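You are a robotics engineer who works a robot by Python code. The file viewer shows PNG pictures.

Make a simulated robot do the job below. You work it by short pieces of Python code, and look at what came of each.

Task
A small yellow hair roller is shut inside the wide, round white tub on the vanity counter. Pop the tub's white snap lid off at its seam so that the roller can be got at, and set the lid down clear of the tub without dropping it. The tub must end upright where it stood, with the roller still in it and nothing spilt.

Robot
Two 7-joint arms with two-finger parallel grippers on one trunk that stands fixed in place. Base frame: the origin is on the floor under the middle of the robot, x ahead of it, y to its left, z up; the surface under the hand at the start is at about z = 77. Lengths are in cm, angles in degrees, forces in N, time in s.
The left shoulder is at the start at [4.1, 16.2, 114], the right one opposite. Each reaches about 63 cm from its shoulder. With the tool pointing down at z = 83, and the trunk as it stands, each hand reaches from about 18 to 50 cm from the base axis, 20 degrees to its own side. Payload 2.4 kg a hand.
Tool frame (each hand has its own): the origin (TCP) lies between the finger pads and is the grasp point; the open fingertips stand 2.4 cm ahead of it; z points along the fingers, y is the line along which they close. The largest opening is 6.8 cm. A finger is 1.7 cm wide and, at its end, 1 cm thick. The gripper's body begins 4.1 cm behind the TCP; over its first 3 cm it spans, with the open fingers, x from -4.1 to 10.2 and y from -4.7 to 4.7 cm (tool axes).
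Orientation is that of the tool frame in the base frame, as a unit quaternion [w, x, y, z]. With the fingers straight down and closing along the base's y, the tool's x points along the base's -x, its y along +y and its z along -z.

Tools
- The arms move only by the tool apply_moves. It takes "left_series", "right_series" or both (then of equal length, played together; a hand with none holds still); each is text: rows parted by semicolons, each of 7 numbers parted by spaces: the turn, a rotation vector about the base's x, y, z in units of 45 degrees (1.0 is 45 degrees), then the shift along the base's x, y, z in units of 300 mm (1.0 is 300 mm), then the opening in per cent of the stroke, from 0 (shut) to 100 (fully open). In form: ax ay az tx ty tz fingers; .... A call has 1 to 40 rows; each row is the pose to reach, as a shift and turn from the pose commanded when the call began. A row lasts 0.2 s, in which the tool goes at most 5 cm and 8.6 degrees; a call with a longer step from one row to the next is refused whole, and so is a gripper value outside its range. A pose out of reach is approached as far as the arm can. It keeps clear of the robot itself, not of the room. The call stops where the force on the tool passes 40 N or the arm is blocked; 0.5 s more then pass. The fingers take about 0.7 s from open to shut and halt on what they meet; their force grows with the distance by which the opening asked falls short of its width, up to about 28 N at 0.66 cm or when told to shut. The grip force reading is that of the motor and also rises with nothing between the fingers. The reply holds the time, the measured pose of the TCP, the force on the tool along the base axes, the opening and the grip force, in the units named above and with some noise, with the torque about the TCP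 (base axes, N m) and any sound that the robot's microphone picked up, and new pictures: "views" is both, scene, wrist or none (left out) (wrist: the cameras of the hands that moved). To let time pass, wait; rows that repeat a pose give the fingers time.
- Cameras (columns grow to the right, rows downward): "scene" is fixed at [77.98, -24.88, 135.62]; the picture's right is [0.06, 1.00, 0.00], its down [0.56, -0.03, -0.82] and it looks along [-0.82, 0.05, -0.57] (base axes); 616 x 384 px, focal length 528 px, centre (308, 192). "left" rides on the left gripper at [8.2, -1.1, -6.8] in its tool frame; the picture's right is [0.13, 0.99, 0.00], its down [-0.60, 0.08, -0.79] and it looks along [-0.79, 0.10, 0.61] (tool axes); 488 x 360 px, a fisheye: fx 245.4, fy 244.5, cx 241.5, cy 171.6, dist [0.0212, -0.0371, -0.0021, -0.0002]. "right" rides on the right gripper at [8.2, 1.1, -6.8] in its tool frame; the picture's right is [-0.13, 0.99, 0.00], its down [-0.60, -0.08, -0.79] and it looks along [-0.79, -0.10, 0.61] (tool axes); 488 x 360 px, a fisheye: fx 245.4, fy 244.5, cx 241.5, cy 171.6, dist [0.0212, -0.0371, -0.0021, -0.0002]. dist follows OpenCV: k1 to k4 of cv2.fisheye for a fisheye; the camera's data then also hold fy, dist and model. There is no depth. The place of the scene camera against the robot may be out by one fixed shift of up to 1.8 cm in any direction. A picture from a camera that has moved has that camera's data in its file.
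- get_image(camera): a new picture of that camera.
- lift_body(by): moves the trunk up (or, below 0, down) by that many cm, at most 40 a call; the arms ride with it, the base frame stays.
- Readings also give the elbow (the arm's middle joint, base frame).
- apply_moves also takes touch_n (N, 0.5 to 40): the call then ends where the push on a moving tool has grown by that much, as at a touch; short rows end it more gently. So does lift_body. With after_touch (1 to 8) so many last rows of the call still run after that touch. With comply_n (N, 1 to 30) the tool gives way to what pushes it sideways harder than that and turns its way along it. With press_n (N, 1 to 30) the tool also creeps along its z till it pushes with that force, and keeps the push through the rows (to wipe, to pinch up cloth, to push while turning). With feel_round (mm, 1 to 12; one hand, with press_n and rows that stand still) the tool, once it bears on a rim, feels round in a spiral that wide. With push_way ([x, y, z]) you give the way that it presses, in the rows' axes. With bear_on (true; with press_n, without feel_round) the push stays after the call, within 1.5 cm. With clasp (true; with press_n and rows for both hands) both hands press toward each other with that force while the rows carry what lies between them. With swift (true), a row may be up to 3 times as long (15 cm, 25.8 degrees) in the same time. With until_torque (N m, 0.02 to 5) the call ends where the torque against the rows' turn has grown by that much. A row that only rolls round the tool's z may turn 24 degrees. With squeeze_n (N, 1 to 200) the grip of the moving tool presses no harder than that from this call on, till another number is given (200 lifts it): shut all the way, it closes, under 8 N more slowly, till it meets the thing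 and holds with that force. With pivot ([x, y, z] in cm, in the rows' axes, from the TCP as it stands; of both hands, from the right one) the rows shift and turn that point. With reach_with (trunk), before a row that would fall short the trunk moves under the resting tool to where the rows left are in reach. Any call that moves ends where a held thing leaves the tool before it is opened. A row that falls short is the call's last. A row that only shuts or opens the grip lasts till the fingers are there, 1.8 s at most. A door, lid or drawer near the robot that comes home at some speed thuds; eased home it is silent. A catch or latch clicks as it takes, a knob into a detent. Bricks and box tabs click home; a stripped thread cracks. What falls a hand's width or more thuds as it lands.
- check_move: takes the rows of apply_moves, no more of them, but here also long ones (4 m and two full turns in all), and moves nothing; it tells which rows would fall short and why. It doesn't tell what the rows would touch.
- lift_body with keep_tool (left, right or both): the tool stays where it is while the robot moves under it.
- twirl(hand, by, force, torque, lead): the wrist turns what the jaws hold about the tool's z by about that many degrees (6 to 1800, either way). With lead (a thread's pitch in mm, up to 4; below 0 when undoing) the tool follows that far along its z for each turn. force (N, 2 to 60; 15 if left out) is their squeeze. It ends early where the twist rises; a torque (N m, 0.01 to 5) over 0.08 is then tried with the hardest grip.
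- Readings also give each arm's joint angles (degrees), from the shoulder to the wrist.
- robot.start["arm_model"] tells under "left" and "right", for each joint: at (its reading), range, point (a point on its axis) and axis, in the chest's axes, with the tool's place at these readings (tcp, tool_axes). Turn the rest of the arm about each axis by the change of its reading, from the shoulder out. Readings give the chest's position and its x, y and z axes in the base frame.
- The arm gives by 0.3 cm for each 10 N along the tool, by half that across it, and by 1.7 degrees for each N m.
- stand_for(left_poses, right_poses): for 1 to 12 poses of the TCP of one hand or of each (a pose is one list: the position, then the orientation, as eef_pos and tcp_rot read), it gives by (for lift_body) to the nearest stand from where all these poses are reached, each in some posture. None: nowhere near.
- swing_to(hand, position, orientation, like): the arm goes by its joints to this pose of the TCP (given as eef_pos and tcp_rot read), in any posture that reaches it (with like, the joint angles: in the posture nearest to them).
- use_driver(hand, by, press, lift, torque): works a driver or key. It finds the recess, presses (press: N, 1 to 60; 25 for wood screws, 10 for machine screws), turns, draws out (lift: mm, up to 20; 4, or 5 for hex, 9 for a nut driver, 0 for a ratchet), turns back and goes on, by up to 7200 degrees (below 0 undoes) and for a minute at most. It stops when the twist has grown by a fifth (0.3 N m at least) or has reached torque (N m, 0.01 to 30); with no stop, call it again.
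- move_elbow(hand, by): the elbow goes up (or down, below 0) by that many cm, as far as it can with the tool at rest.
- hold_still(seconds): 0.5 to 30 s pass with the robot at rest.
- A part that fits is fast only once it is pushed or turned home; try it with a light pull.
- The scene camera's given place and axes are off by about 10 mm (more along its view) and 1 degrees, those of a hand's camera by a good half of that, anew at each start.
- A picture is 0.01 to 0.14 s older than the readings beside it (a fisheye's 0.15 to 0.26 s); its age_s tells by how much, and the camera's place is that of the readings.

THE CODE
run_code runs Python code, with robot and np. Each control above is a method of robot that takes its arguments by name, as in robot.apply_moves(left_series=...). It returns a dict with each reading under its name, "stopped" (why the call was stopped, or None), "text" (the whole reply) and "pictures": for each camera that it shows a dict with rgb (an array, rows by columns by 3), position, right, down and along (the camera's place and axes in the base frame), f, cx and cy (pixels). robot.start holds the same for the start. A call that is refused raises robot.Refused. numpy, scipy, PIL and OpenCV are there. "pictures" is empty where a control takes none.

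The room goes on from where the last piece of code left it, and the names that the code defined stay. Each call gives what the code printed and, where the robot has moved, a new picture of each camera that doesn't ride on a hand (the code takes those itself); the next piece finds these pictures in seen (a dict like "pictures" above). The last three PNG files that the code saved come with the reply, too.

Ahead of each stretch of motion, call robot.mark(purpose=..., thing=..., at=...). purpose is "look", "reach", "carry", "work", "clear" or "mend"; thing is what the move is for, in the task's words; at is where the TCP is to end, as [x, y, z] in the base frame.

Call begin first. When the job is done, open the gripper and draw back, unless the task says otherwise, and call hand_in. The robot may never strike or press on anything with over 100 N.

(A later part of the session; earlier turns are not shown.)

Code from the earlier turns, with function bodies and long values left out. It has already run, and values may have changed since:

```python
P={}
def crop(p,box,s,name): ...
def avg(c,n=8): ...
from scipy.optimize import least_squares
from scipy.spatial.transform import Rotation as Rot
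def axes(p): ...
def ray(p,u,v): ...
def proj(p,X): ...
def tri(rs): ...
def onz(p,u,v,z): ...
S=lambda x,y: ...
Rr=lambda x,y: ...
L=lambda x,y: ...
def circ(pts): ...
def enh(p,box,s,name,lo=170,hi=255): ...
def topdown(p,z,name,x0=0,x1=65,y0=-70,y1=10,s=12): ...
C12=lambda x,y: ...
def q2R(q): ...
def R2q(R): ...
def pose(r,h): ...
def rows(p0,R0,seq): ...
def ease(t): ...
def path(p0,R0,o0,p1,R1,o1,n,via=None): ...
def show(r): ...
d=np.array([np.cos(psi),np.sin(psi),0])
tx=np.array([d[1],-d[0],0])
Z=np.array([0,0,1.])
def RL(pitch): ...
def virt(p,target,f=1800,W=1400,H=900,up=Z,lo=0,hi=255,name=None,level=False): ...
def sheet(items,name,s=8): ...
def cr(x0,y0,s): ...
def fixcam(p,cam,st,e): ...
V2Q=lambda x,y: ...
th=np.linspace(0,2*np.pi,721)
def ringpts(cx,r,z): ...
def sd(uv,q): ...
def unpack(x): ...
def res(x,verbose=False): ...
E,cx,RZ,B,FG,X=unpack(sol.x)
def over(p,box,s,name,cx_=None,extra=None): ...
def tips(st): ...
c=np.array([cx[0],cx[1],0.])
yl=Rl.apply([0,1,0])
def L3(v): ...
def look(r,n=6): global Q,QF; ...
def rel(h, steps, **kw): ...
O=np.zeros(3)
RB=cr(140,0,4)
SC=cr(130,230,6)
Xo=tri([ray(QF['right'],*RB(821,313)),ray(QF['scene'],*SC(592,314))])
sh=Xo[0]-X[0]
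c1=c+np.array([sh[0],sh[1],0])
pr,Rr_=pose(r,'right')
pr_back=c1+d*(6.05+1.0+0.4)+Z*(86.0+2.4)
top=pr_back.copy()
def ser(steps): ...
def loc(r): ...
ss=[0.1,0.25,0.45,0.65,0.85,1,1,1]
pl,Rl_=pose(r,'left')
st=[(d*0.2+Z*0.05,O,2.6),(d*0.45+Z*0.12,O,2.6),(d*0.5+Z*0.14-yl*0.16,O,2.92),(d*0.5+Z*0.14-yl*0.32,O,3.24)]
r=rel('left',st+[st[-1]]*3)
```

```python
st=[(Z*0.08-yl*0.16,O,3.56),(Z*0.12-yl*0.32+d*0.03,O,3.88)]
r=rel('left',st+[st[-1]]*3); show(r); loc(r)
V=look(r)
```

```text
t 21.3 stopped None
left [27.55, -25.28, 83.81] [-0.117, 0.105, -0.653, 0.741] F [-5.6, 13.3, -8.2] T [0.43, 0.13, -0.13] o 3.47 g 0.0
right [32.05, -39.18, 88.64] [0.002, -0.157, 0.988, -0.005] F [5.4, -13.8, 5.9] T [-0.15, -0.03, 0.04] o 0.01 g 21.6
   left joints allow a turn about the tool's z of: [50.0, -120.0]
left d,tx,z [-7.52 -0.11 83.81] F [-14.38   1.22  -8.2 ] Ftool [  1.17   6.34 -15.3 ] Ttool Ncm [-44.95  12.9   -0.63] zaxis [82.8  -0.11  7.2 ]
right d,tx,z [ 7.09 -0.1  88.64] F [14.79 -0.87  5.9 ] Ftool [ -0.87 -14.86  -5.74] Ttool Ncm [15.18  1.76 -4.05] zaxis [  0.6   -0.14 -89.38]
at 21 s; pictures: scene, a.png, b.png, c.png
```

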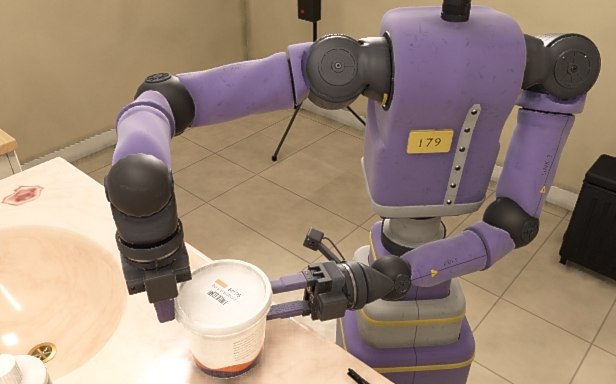

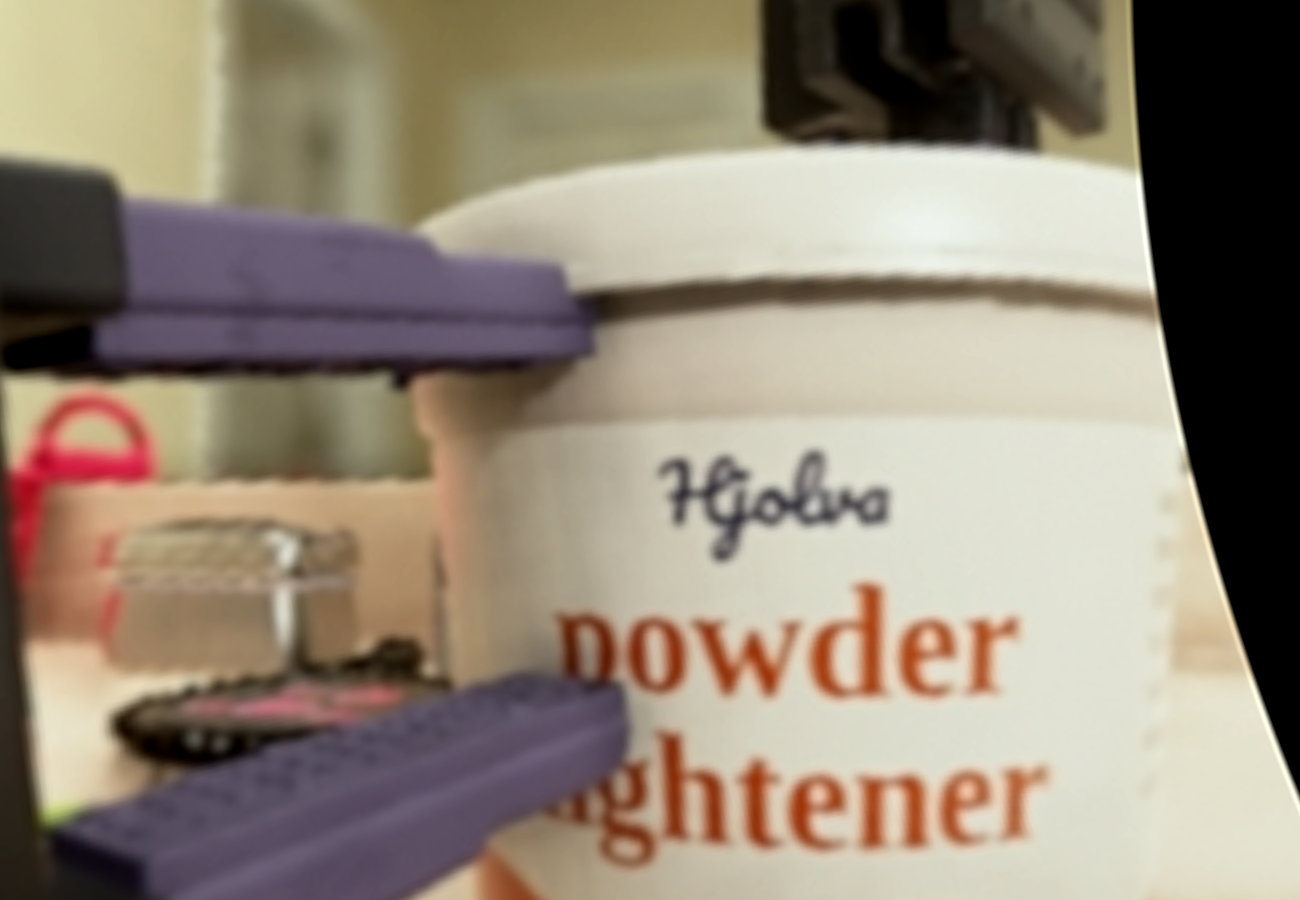

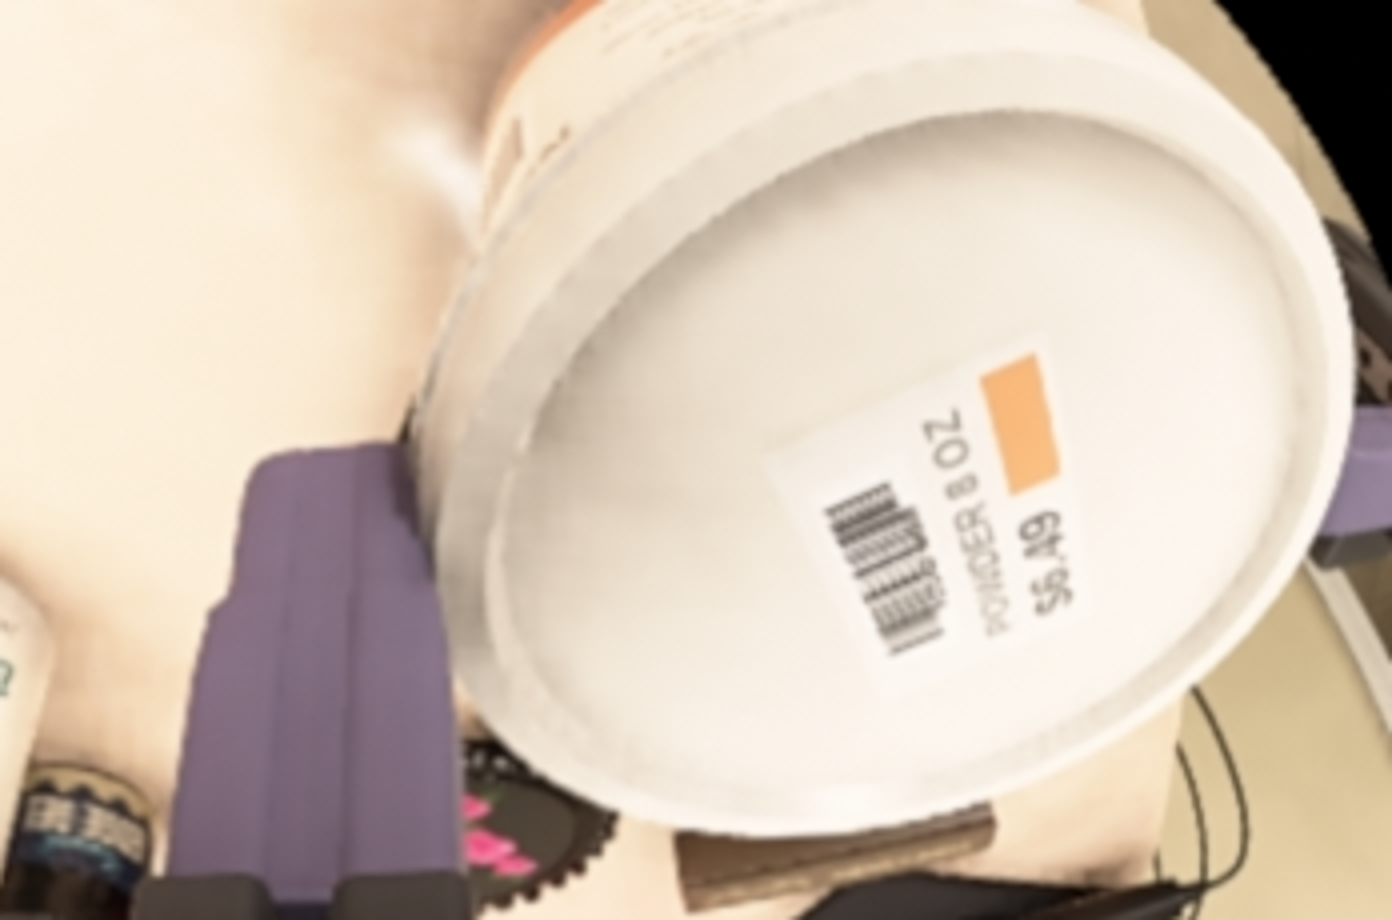

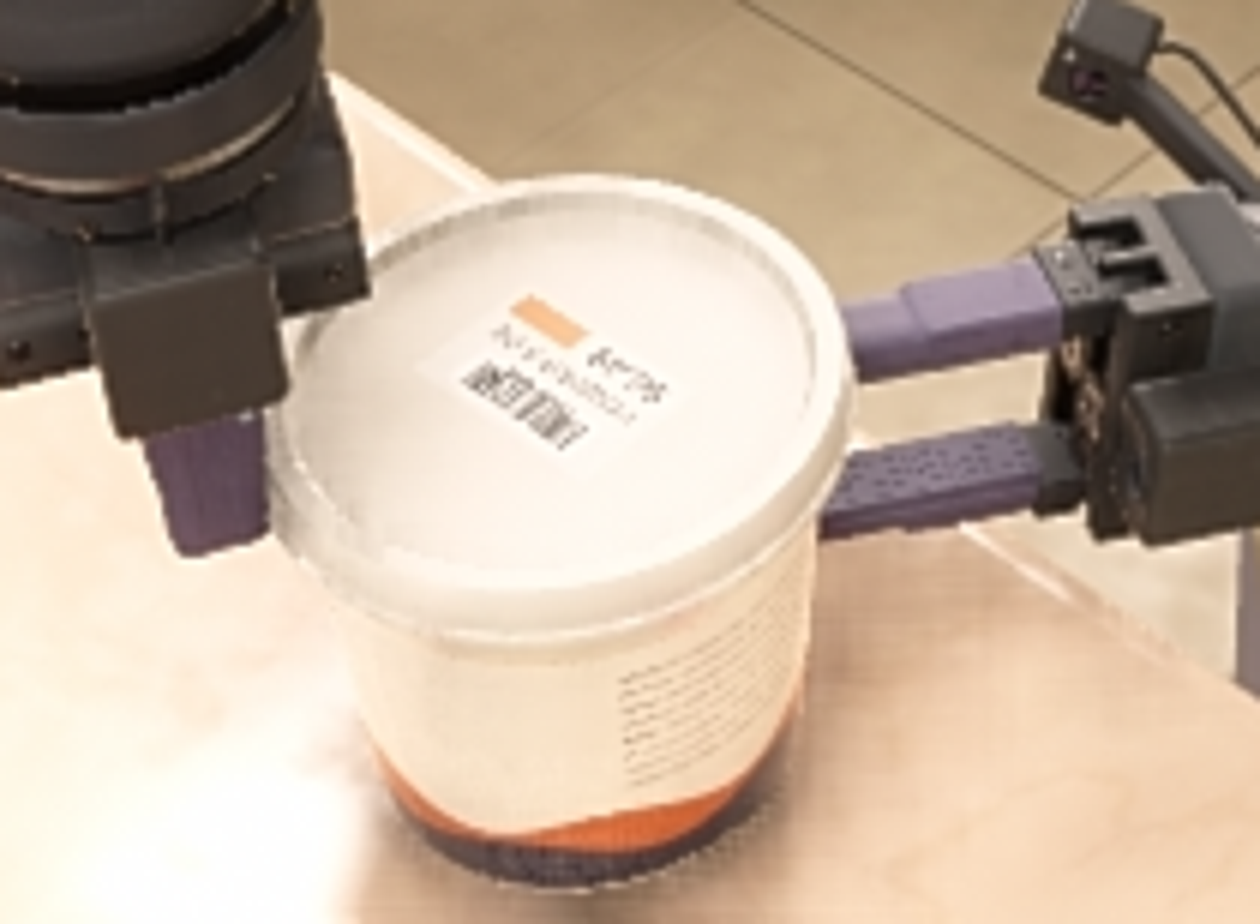

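```python
st=[(d*0.25+Z*0.04,O,3.88),(d*0.5+Z*0.08,O,3.88),(d*0.55+Z*0.10-yl*0.08,O,4.25)]
r=rel('left',st+[st[-1]]*3); show(r); loc(r)
V=look(r)
```

```text
t 22.6 stopped None
left [27.66, -25.62, 83.91] [-0.117, 0.101, -0.65, 0.744] F [-7.4, 18.2, -7.8] T [0.18, 0.0, -0.2] o 4.13 g 0.0
right [32.14, -39.24, 88.64] [0.002, -0.158, 0.987, -0.007] F [7.5, -19.2, 7.0] T [-0.21, -0.05, 0.08] o 0.01 g 21.3
   left joints allow a turn about the tool's z of: [40.0, -120.0]
   heard: pop
left d,tx,z [-7.16 -0.11 83.91] F [-19.6    1.41  -7.8 ] Ftool [  1.5    5.09 -20.46] Ttool Ncm [-17.1   20.59   2.75] zaxis [82.26  0.23  7.73]
right d,tx,z [ 7.17 -0.17 88.64] F [20.58 -1.2   7.  ] Ftool [ -1.14 -20.68  -6.7 ] Ttool Ncm [21.5   1.69 -8.06] zaxis [  0.83  -0.1  -89.17]
at 32 s; pictures: scene, a.png, b.png, c.png
```

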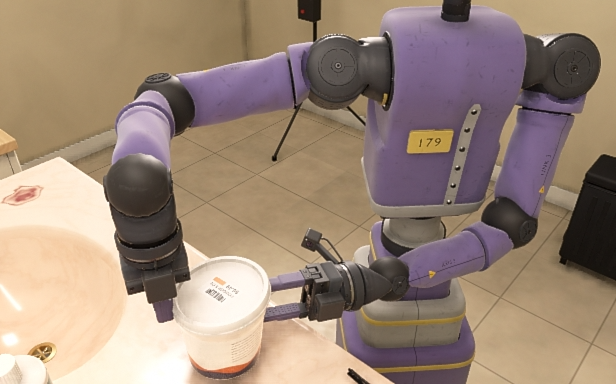

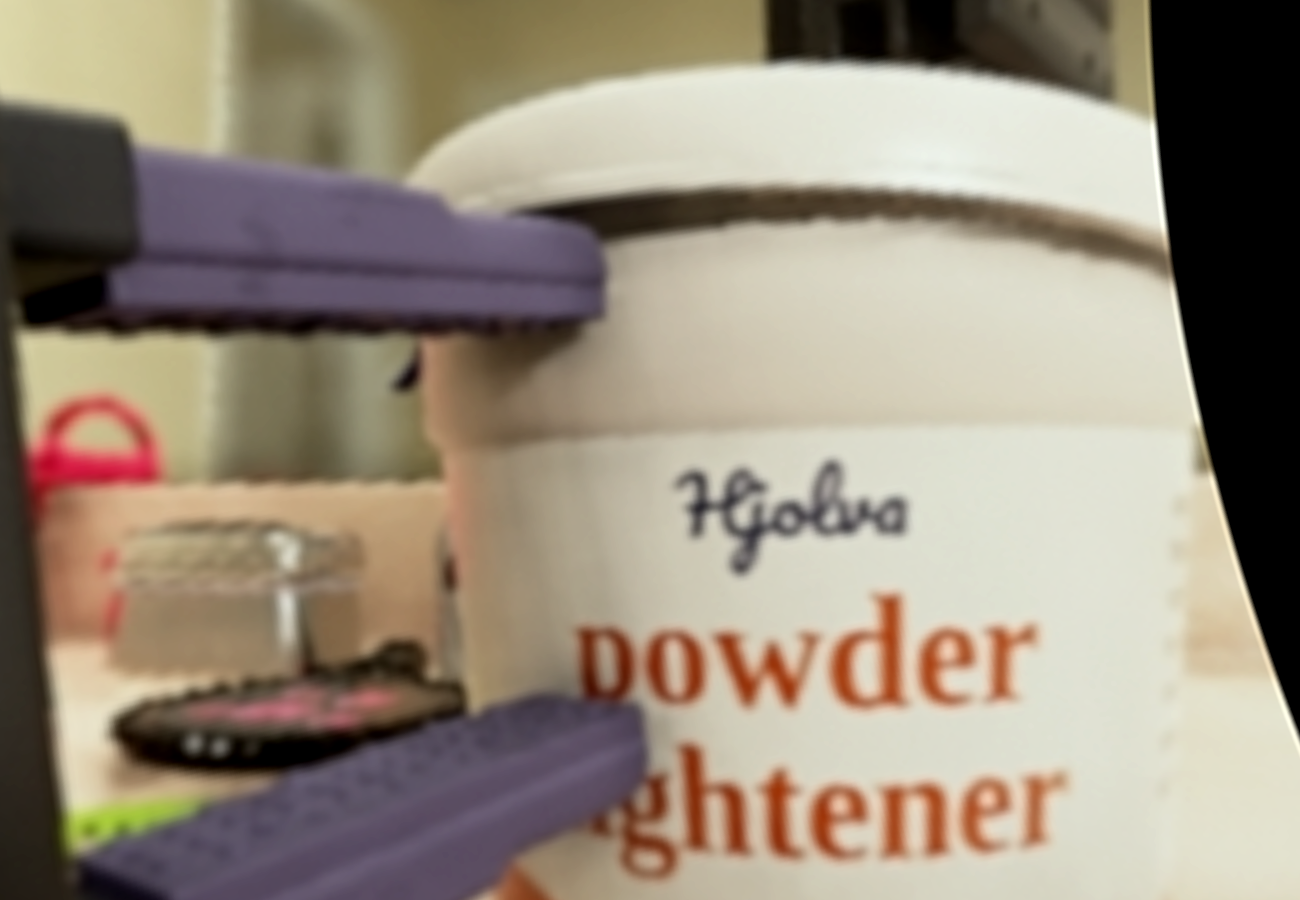

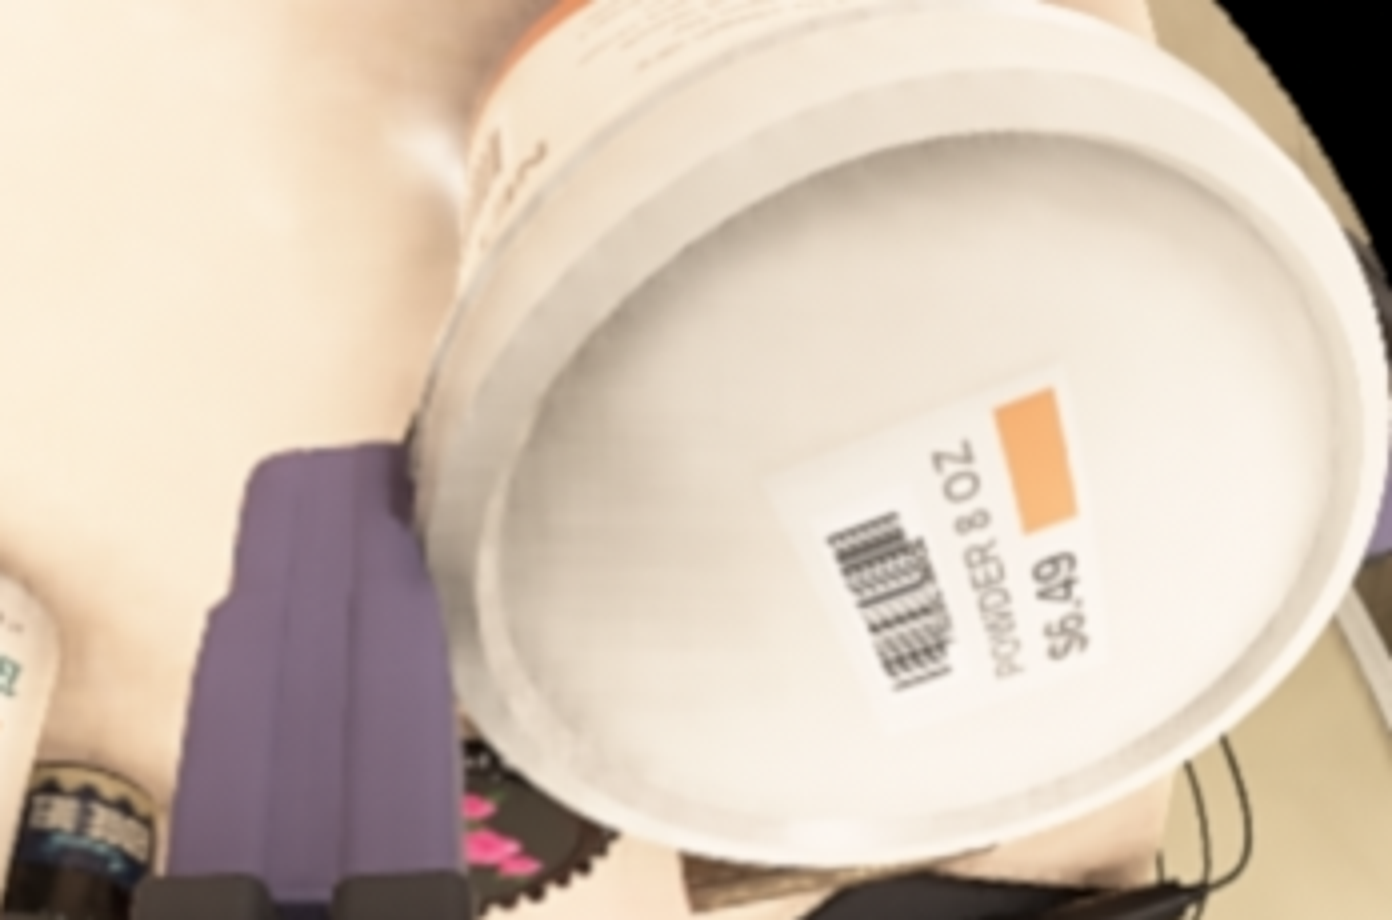

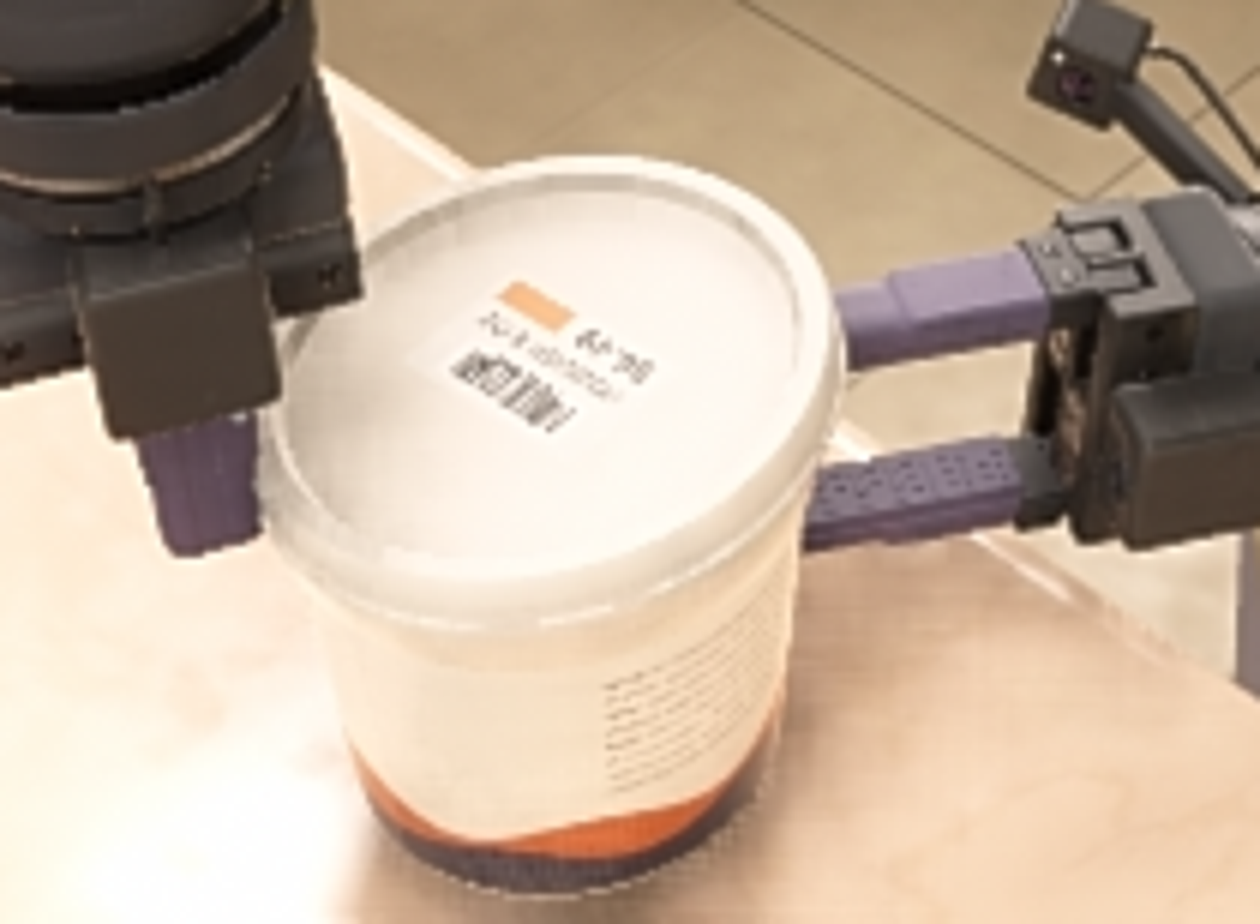

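```python
pr,Rr_=pose(r,'right')
robot.mark(purpose='clear',thing="the tub, unclamped",at=L3(pr+d*1.8))
ls=[(-d*0.8*s-Z*0.15*s,O,4.25) for s in [0.15,0.4,0.7,0.9,1,1,1]]
rs=[(d*v+Z*z,O,0) for v,z in [(0.05,0.02),(0.15,0.05),(0.28,0.08),(0.42,0.1),(0.7,0.1),(1.3,0.2),(2.2,0.5)]]
r=robot.apply_moves(left_series=ser(ls),right_series=ser(rs)); show(r); loc(r)
V=look(r,1)
```

```text
t 34.6 stopped None
left [27.65, -25.57, 84.35] [-0.119, 0.103, -0.646, 0.747] F [0.4, 0.1, 0.0] T [0.04, 0.02, -0.01] o 4.26 g 0.0
right [32.73, -40.99, 88.96] [0.0, -0.158, 0.987, -0.001] F [0.1, -0.2, 0.4] T [0.0, 0.0, 0.0] o 0.01 g 22.1
   left joints allow a turn about the tool's z of: [60.0, -120.0]
   right joints allow a turn about the tool's z of: [190.0, -150.0]
left d,tx,z [-7.21 -0.12 84.35] F [ 0.03 -0.41  0.  ] Ftool [-0.41  0.    0.03] Ttool Ncm [-4.42  0.89 -0.79] zaxis [81.71 -0.11  8.29]
right d,tx,z [ 9.02 -0.19 88.96] F [ 0.22 -0.03  0.4 ] Ftool [-0.03 -0.22 -0.4 ] Ttool Ncm [0. 0. 0.] zaxis [  0.11   0.02 -89.89]
at 36 s; pictures: scene, a.png, b.png, c.png
```

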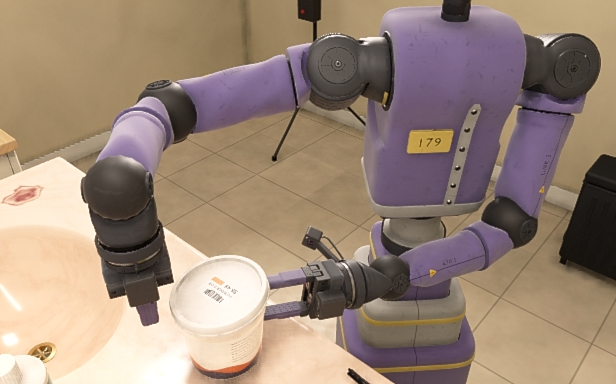

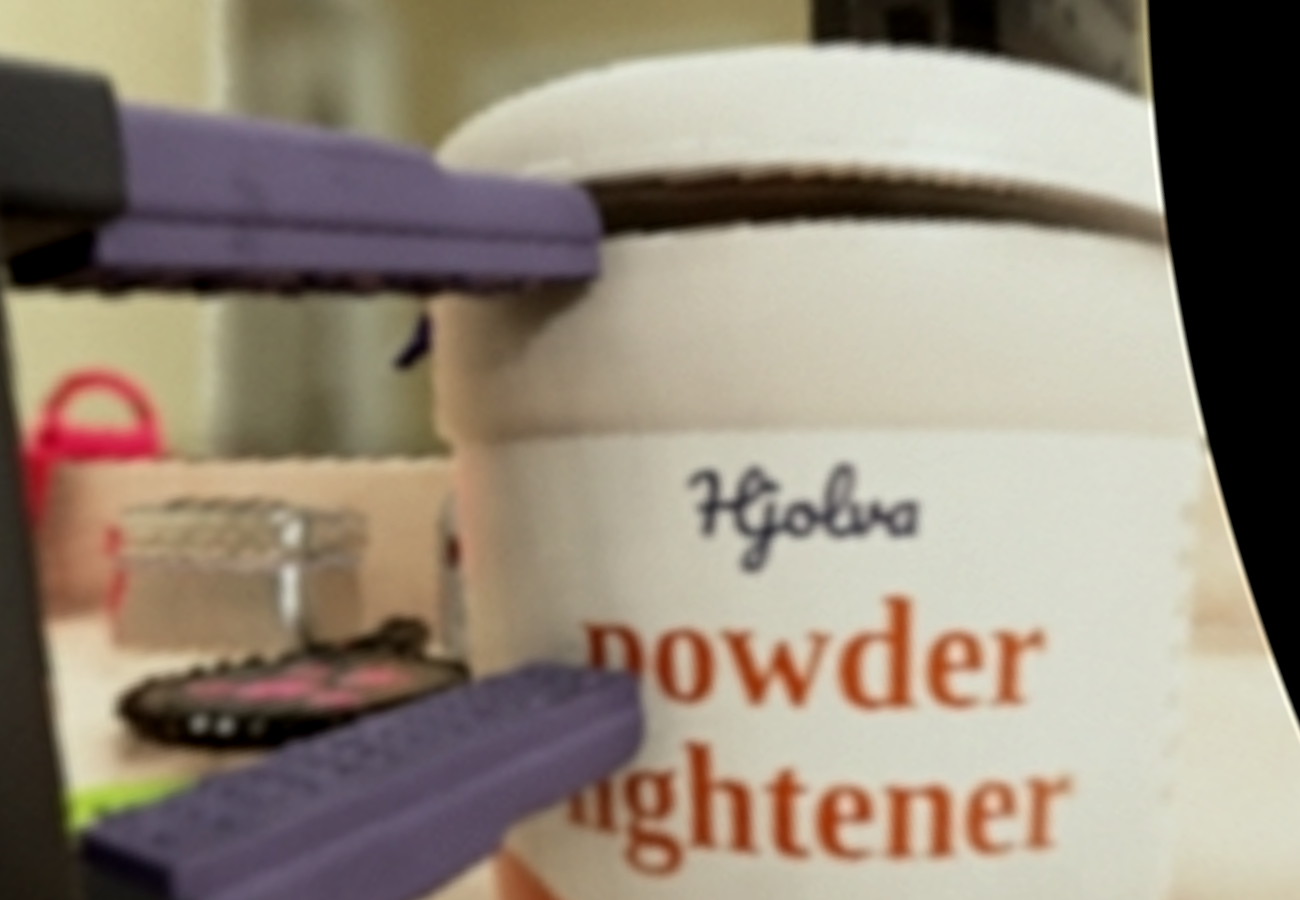

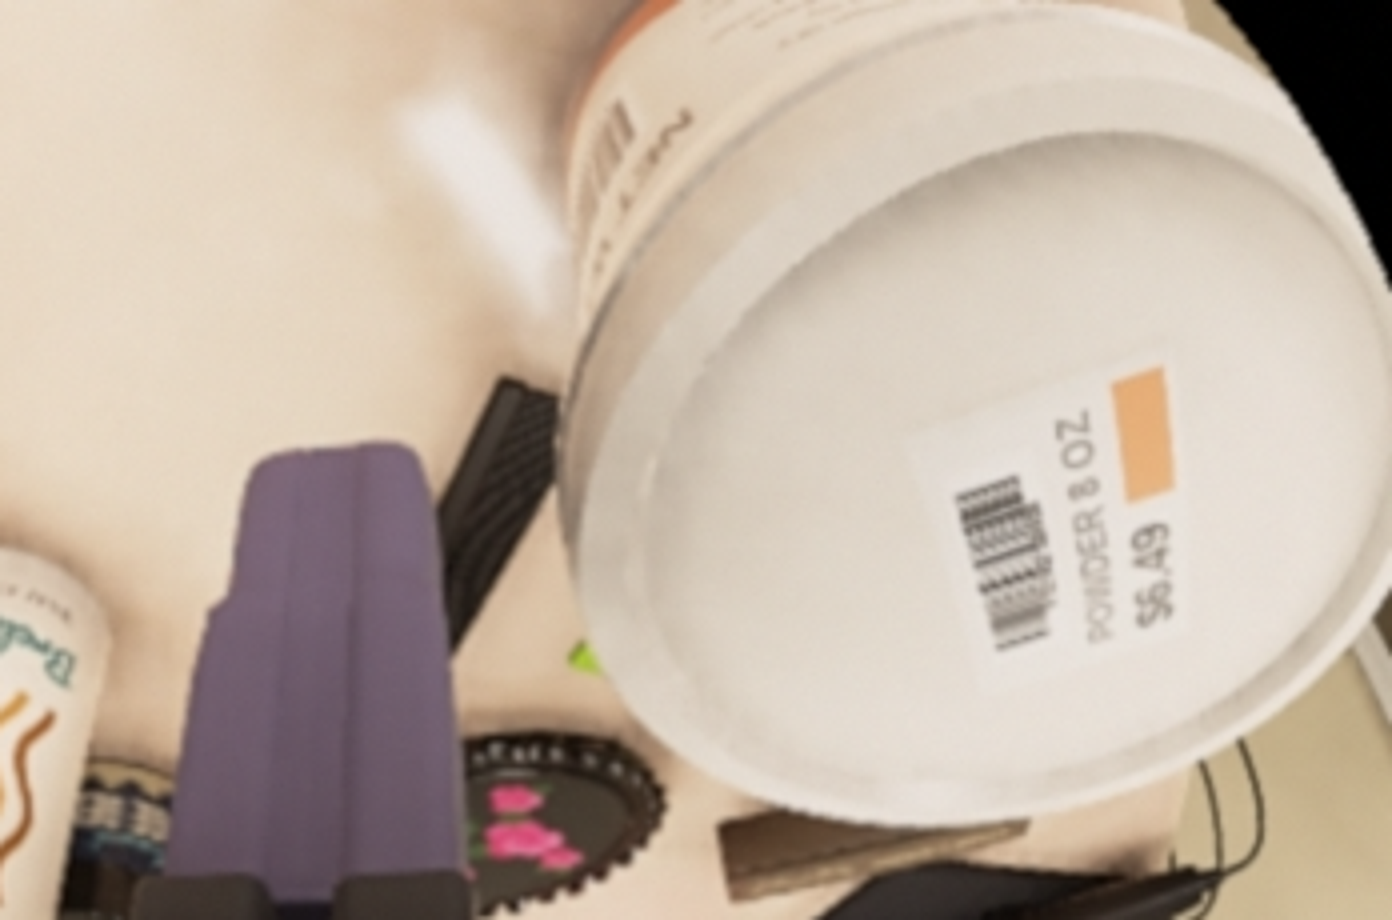

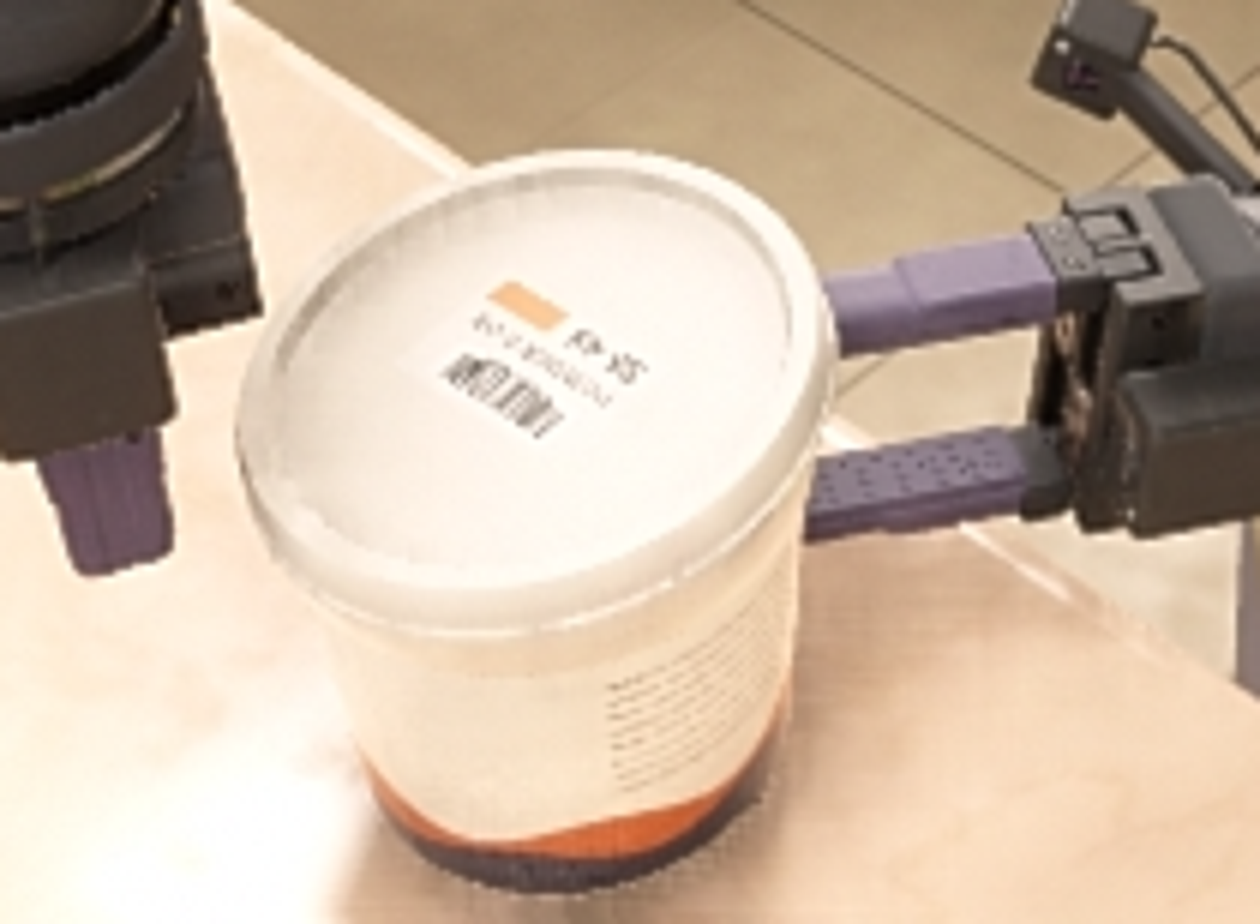

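```python
def VQ(x,y): return tuple(proj(QF['left'],V['position']+ray(V,x,y)[1]*10)[0])
def lidring(x,r_,dz):
    R=Rot.from_rotvec([x[3],x[4],0]); return x[:3]+R.apply(np.c_[r_*np.cos(th),r_*np.sin(th),np.full(len(th),dz)])
LR={'in':(5.33,0),'out':(5.86,0),'lipb':(6.03,-1.38)}
def fitlid(obs,x0):
    def f(x):
        o=[]
        for p,k,pts,sl_ in obs:
            uv=proj(p,lidring(x,*LR[k])[sl_]); o+=[sd(uv,q) for q in pts]
        return o
    s=least_squares(f,x0,loss='soft_l1'); print('rms',np.std(s.fun),np.round(s.fun,1)); return s.x
A=slice(None)
obs=[(QF['scene'],'in',[SC(*q) for q in [(268,400),(320,285),(420,205),(560,168),(690,185),(770,255),(792,340),(740,460),(620,548),(470,578),(340,535)]],A),
(QF['scene'],'out',[SC(*q) for q in [(300,272),(400,195),(480,162),(580,149),(700,170),(790,235)]],A),
(QF['right'],'in',[RB(*q) for q in [(645,520),(690,380),(790,255),(930,170),(1090,131),(1230,160),(1330,235),(670,635),(790,745),(950,790),(1130,765),(1290,655)]],A),
(QF['right'],'out',[RB(*q) for q in [(640,712),(760,790),(930,825),(1100,805),(1250,720),(1340,630)]],A),
(QF['left'],'lipb',[VQ(*q) for q in [(600,184),(720,169),(850,164),(1000,177),(1120,203)]],slice(150,400)),
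(QF['left'],'out',[VQ(*q) for q in [(520,98),(650,60),(800,44),(950,50),(1100,83)]],slice(130,400))]
lid=fitlid(obs,np.r_[c[:2]+0.5*d[:2],88.3,0.1,0.03]); nl=Rot.from_rotvec([lid[3],lid[4],0]).apply(Z)
print(lid,(lid[:3]-c)@d,(lid[:3]-c)@tx,np.degrees([nl@d,nl@tx]))
bp=[onz(QF['scene'],*SC(*q),77.33) for q in [(385,820),(440,868),(540,892),(640,880),(720,838),(765,780)]]
s=least_squares(lambda x:[np.linalg.norm(p[:2]-x)-4.69 for p in bp],c[:2]); c2=np.r_[s.x,0]; print('tub',c2,(c2-c)@d,(c2-c)@tx,s.fun)
PF={k:fixcam(P[k],k,robot.start,E[k]) for k in P}
topdown(PF['scene'],77.3,'a.png',0,40,-70,-10,20); topdown(PF['right'],77.3,'b.png',10,60,-70,-10,18)
```

```text
rms 2.24192072170679 [-0.2  0.3  0.8  0.5  0.9  0.5  0.8  0.7  0.3 -0.4 -1.8  1.   1.   1.
  0.5  0.4  1.  -1.4  1.3  2.9  1.2 -0.9 -4.9 -7.  -4.7 -5.  -1.2 -0.1
 -4.6  2.5  2.4  3.5  3.8 -1.2 -4.3  0.   0.  -0.3  0.2  0.8 -0.7 -0.6
 -0.4 -0.1  0.5]
[ 30.04 -32.96  88.32   0.1    0.07] 0.5534911378433578 -0.10691714147849377 [ 6.87 -1.89]
tub [ 30.03 -32.93   0.  ] 0.526035702459918 -0.10868028531043894 [ 0.04  0.   -0.08  0.01  0.07 -0.03]
at 36 s; pictures: a.png, b.png
```

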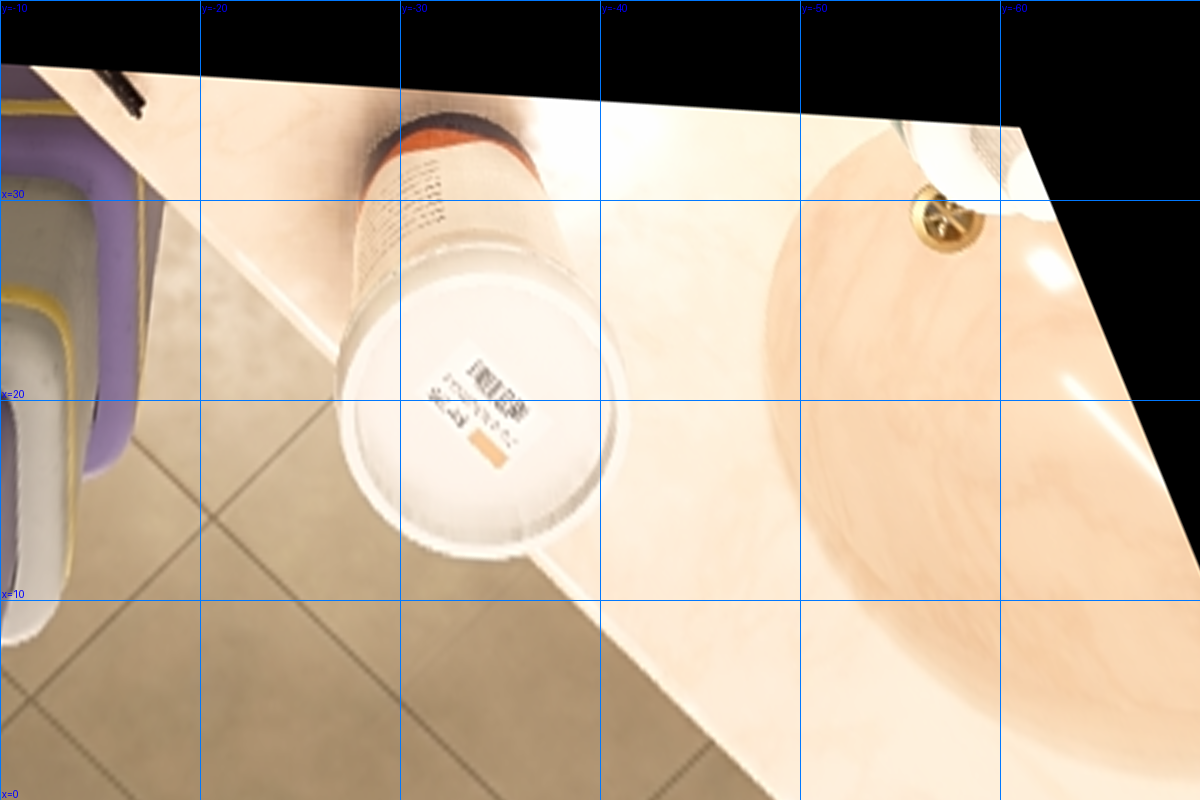

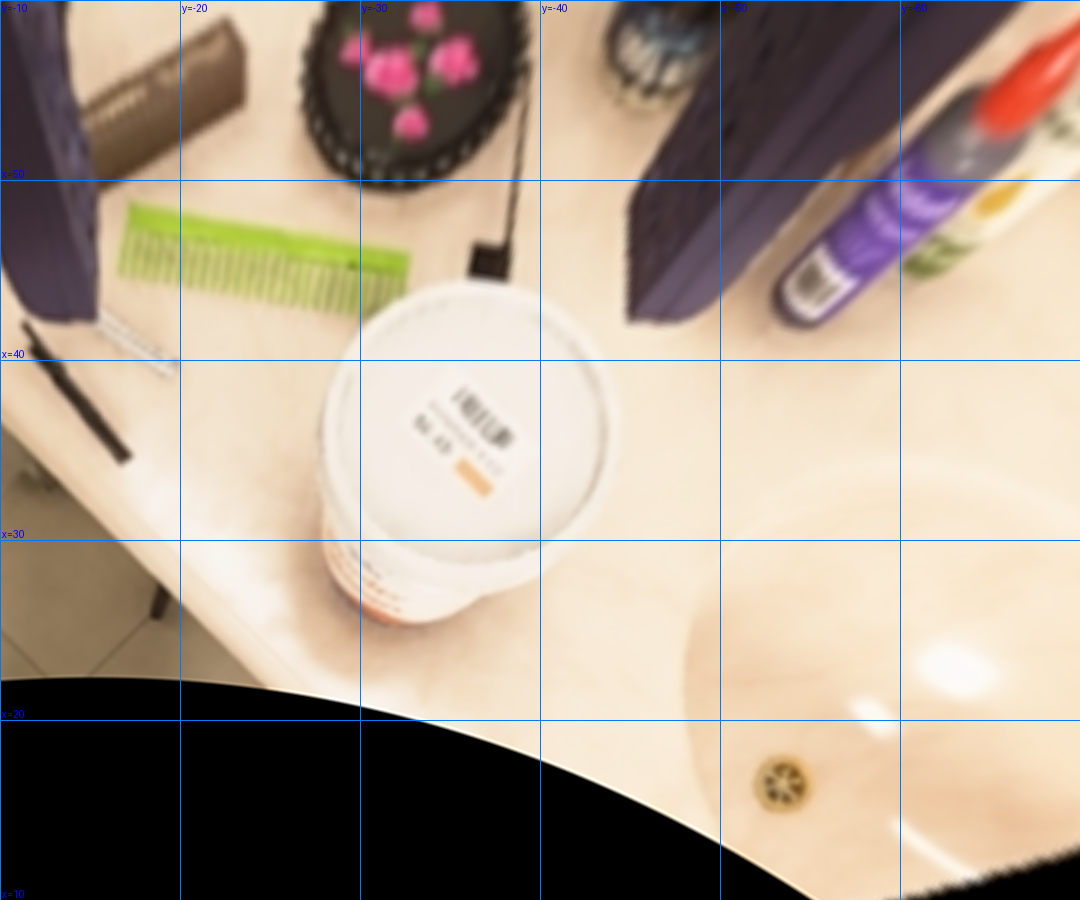

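```python
def RH(phi,n=Z,sgn=-1,pitch=0):
    a=np.array([np.cos(np.radians(phi)),np.sin(np.radians(phi)),0]); a=a-n*(a@n); a/=np.linalg.norm(a); y=sgn*n
    R=Rot.from_matrix(np.c_[np.cross(y,a),y,a]); return Rot.from_rotvec(np.cross(Z,a)*np.radians(pitch))*R
nl0=Z+d*0.115; nl0/=np.linalg.norm(nl0)
pr,Rr_=pose(r,'right')
def arc(R1,p1,n=22,o1=3.4):
    t0=pr+Rr_.apply([0,0,2.4]); t1=p1+R1.apply([0,0,2.4]); rv=(R1*Rr_.inv()).as_rotvec(); out=[]
    pol=lambda t:np.array([np.hypot(*(t-c2)[:2]),np.arctan2(-(t-c2)[1],-(t-c2)[0]),t[2]])
    a0,a1=pol(t0),pol(t1)
    for i in range(1,n+1):
        u=i/n; s=0.65*ease(u)+0.35*u; a=a0+(a1-a0)*s+np.sin(np.pi*s)*np.array([2.0,0,2.0])
        R=Rot.from_rotvec(rv*s)*Rr_; t=np.array([c2[0]-a[0]*np.cos(a[1]),c2[1]-a[0]*np.sin(a[1]),a[2]])
        out.append((t-R.apply([0,0,2.4]),R,o1*min(1,s*1.5)))
    return out
nn=np.array([0.701,-0.713,0]); spot=np.array([15.1,-41.4,0])
for sgn in(-1,1):
    Rg=RH(8,nl0,sgn); ag=Rg.apply(Z); pg=lid[:3]-nl0*0.7-ag*(5.65+2.4); ppre=pg-ag*2.2
    sq=arc(Rg,ppre)
    Rp=RH(-45,Z,sgn); pp=spot-nn*8.05+Z*78.0
    ex=[(pg,Rg,3),(pg+Z*3,RH(8,Z,sgn),0),((pg+pp)/2+Z*7,RH(-18,Z,sgn),0),(pp+Z*6,Rp,0),(pp,Rp,0),(pp-nn*4+Z*2,Rp,0)]
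    print(sgn,pg,pp,robot.check_move(right_series=rows(pr,Rr_,sq+ex))['text'])
    print(robot.stand_for(right_poses=[[*map(float,p),*R2q(R)] for p,R,o in ex])['text'])
```

```text
-1 [ 22.05 -34.02  87.79] [  9.46 -35.66  78.  ] right hand would fall short: row 26, 27, 28 (row 26: joint 6 at its end (1 is at the shoulder); short by 5.9 cm and 20.0 degrees; another posture of the arm reaches the last pose; with reach_with the robot looks for a place from which the rows are in reach)
by: 0.0
1 [ 22.05 -34.02  87.79] [  9.46 -35.66  78.  ] right hand would fall short: row 18, 19, 20, 21, 22, 23, 24, 25, 26, 27, 28 (row 18: joint 2, 5 at its end (1 is at the shoulder); short by 0.8 cm and 5.0 degrees; another posture of the arm reaches the last pose; with reach_with the robot looks for a place from which the rows are in reach)
by: 0.0
at 40 s; pictures: scene
```

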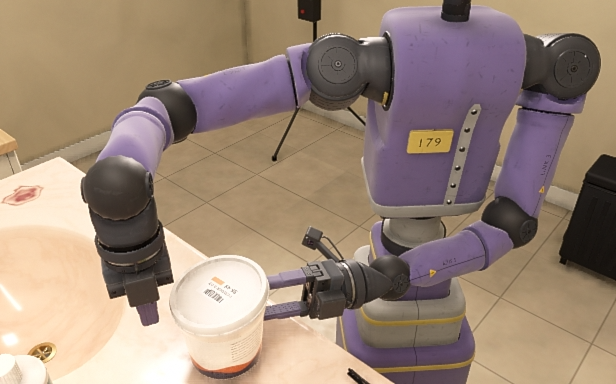

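```python
M=robot.start['arm_model']['right']
def fk(q,cp,CA):
    R=Rot.identity(); t=np.zeros(3); el=None
    for i in range(7):
        p=np.array(M['point'][i]); Ri=Rot.from_rotvec(np.array(M['axis'][i])*np.radians(q[i]-M['at'][i]))
        if i==3: el=R.apply(p)+t
        t=t+R.apply(p-Ri.apply(p)); R=R*Ri
    C=Rot.from_matrix(np.array(CA).T)
    return cp+C.apply(R.apply(M['tcp'])+t),C*R*Rot.from_matrix(np.array(M['tool_axes']).T),cp+C.apply(el)
cp=np.array(r['chest position']);CA=r['chest axes']; q0=np.array(r['right_joint angles'])
print(q0,fk(q0,cp,CA)[0],R2q(fk(q0,cp,CA)[1]),pr,r['right_elbow'])
def ik(p,R,q2,q,cp=cp):
    def f(q):
        a,b,e=fk(q,cp,CA); return np.r_[a-p,(b*R.inv()).as_rotvec()*30,(q[1]-q2)*0.02]
    s=least_squares(f,q,max_nfev=40); return s.x,np.abs(s.fun[:6]).max(),fk(s.x,cp,CA)[2]
Rg=RH(8,nl0,-1); ag=Rg.apply(Z); pg=lid[:3]-nl0*0.7-ag*(5.65+2.4); ppre=pg-ag*2.2
q=q0
for p_,R_,o in arc(Rg,ppre)[1::4]: q,e,el=ik(p_,R_,80,q)
qg=q
for q2 in(80,60,45,30):
    qg,e,el=ik(pg,Rg,q2,qg); print('grasp',qg,round(e,2),el); q=qg
    for phi in(0,-15,-30,-45):
        Rp=RH(phi); q,e,el=ik(spot-Rp.apply(Z)*8.05+Z*78,Rp,q2,q); print('   place',phi,q,round(e,2),el)
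```

```text
[ 44.5  80.3 -29.6  89.4  81.8 -97.4 -14.1] [ 32.38 -40.66  89.2 ] [0.002359880817155428, -0.15888103918283378, 0.9872919032238303, -0.0024380687805243147] [ 32.73 -40.99  88.96] [10.22, -39.55, 103.07]
grasp [-171.19   74.22   89.93  121.85   82.83   85.44  -99.38] 0.01 [  5.13 -39.99 110.05]
   place 0 [-200.36  107.38   90.07   71.3    90.68  117.72  -88.57] 0.03 [  0.72 -38.29  97.52]
   place -15 [-199.    106.52   90.07   89.     98.82  118.87  -99.76] 0.02 [  1.08 -38.43  97.72]
   place -30 [-194.81  108.22   90.05  102.52  108.1   122.48 -109.45] 0.02 [  1.45 -38.15  96.83]
   place -45 [-187.64  111.85   90.04  112.15  119.12  128.57 -117.4 ] 0.02 [  2.27 -37.47  95.12]
grasp [-100.4    60.     41.8   121.85   64.67   55.98  -90.41] 0.0 [ -5.33 -37.85 107.42]
   place 0 [-62.51  60.   -19.97  71.14  62.51  96.32 -83.22] 0.0 [ -5.91 -36.52  99.39]
   place -15 [-65.89  60.   -21.7   88.9   76.24  95.27 -98.7 ] 0.0 [ -6.35 -36.48 100.07]
   place -30 [ -60.41   60.    -28.8   102.43   89.68   99.93 -113.22] 0.0 [ -6.02 -36.34  99.02]
   place -45 [ -46.29   60.    -40.93  112.07  103.11  110.2  -125.53] 0.0 [ -4.46 -36.1   96.52]
grasp [-80.09  45.    37.91 121.86  43.46  39.14 -74.06] 0.0 [-10.46 -34.31 103.34]
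   place 0 [-65.69  45.     5.22  71.14  40.67  83.52 -73.13] 0.0 [-10.06 -33.34  98.72]
   place -15 [-70.79  45.    -0.89  88.9   60.22  79.99 -92.62] 0.0 [-10.85 -33.14 100.06]
   place -30 [ -68.62   45.     -8.24  102.43   77.18   83.11 -111.29] 0.0 [-10.84 -32.9   99.42]
   place -45 [ -59.86   45.    -17.14  112.07   91.54   92.08 -127.89] 0.0 [ -9.94 -32.62  97.03]
grasp [-64.71  30.    40.83 121.86   5.82  30.2  -40.87] 0.0 [-13.09 -29.7   98.11]
   place 0 [-60.54  30.    25.34  71.14  15.48  75.59 -58.13] 0.0 [-12.59 -29.18  96.33]
   place -15 [-68.56  30.    14.41  88.9   41.62  67.35 -81.98] 0.0 [-13.97 -28.78  98.69]
   place -30 [ -69.1    30.      5.33  102.43   63.87   67.91 -105.77] 0.0 [-14.22 -28.42  98.76]
   place -45 [ -63.29   30.     -3.51  112.07   81.52   75.78 -126.9 ] 0.0 [-13.57 -28.07  96.75]
at 40 s; pictures: none, as the robot has not moved
```

```python
robot.mark(purpose='reach',thing="the snap lid's edge",at=L3(pg))
r=robot.apply_moves(right_series=rows(pr,Rr_,arc(Rg,ppre,21,3.4)),views='both'); show(r); print(r['right_joint angles'],r['right_elbow'])
Q=dict(r['pictures']); Q['left']=robot.get_image(camera='left')['pictures']['left']; QF={k:fixcam(Q[k],k,r,E[k]) for k in Q}
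def views():
    global V,VR
    V=virt(QF['left'],c2+np.array([-3,1,86]),f=1000,W=1300,H=900,lo=30,hi=245,name='a.png')
    VR=virt(QF['right'],c2+np.array([-4,0,86.5]),f=1100,W=1300,H=900,lo=30,hi=255,name='b.png')
    crop(Q['scene'],(130,210,340,384),6,'c.png')
views()
```

```text
t 45.3 stopped None
left [27.65, -25.56, 84.35] [-0.119, 0.103, -0.646, 0.747] F [0.0, 0.1, -0.9] T [0.06, 0.06, 0.0] o 4.26 g 0.2
right [19.81, -34.2, 87.79] [0.555, -0.511, 0.497, -0.428] F [-0.9, 0.3, 0.4] T [-0.01, 0.02, 0.0] o 3.41 g 0.1
   right joints allow a turn about the tool's z of: [270.0, -110.0]
[92.5, 135.5, -142.0, 121.7, 44.2, 46.8, -75.5] [-11.1, -33.98, 105.31]
at 46 s; pictures: scene, a.png, b.png, c.png
```

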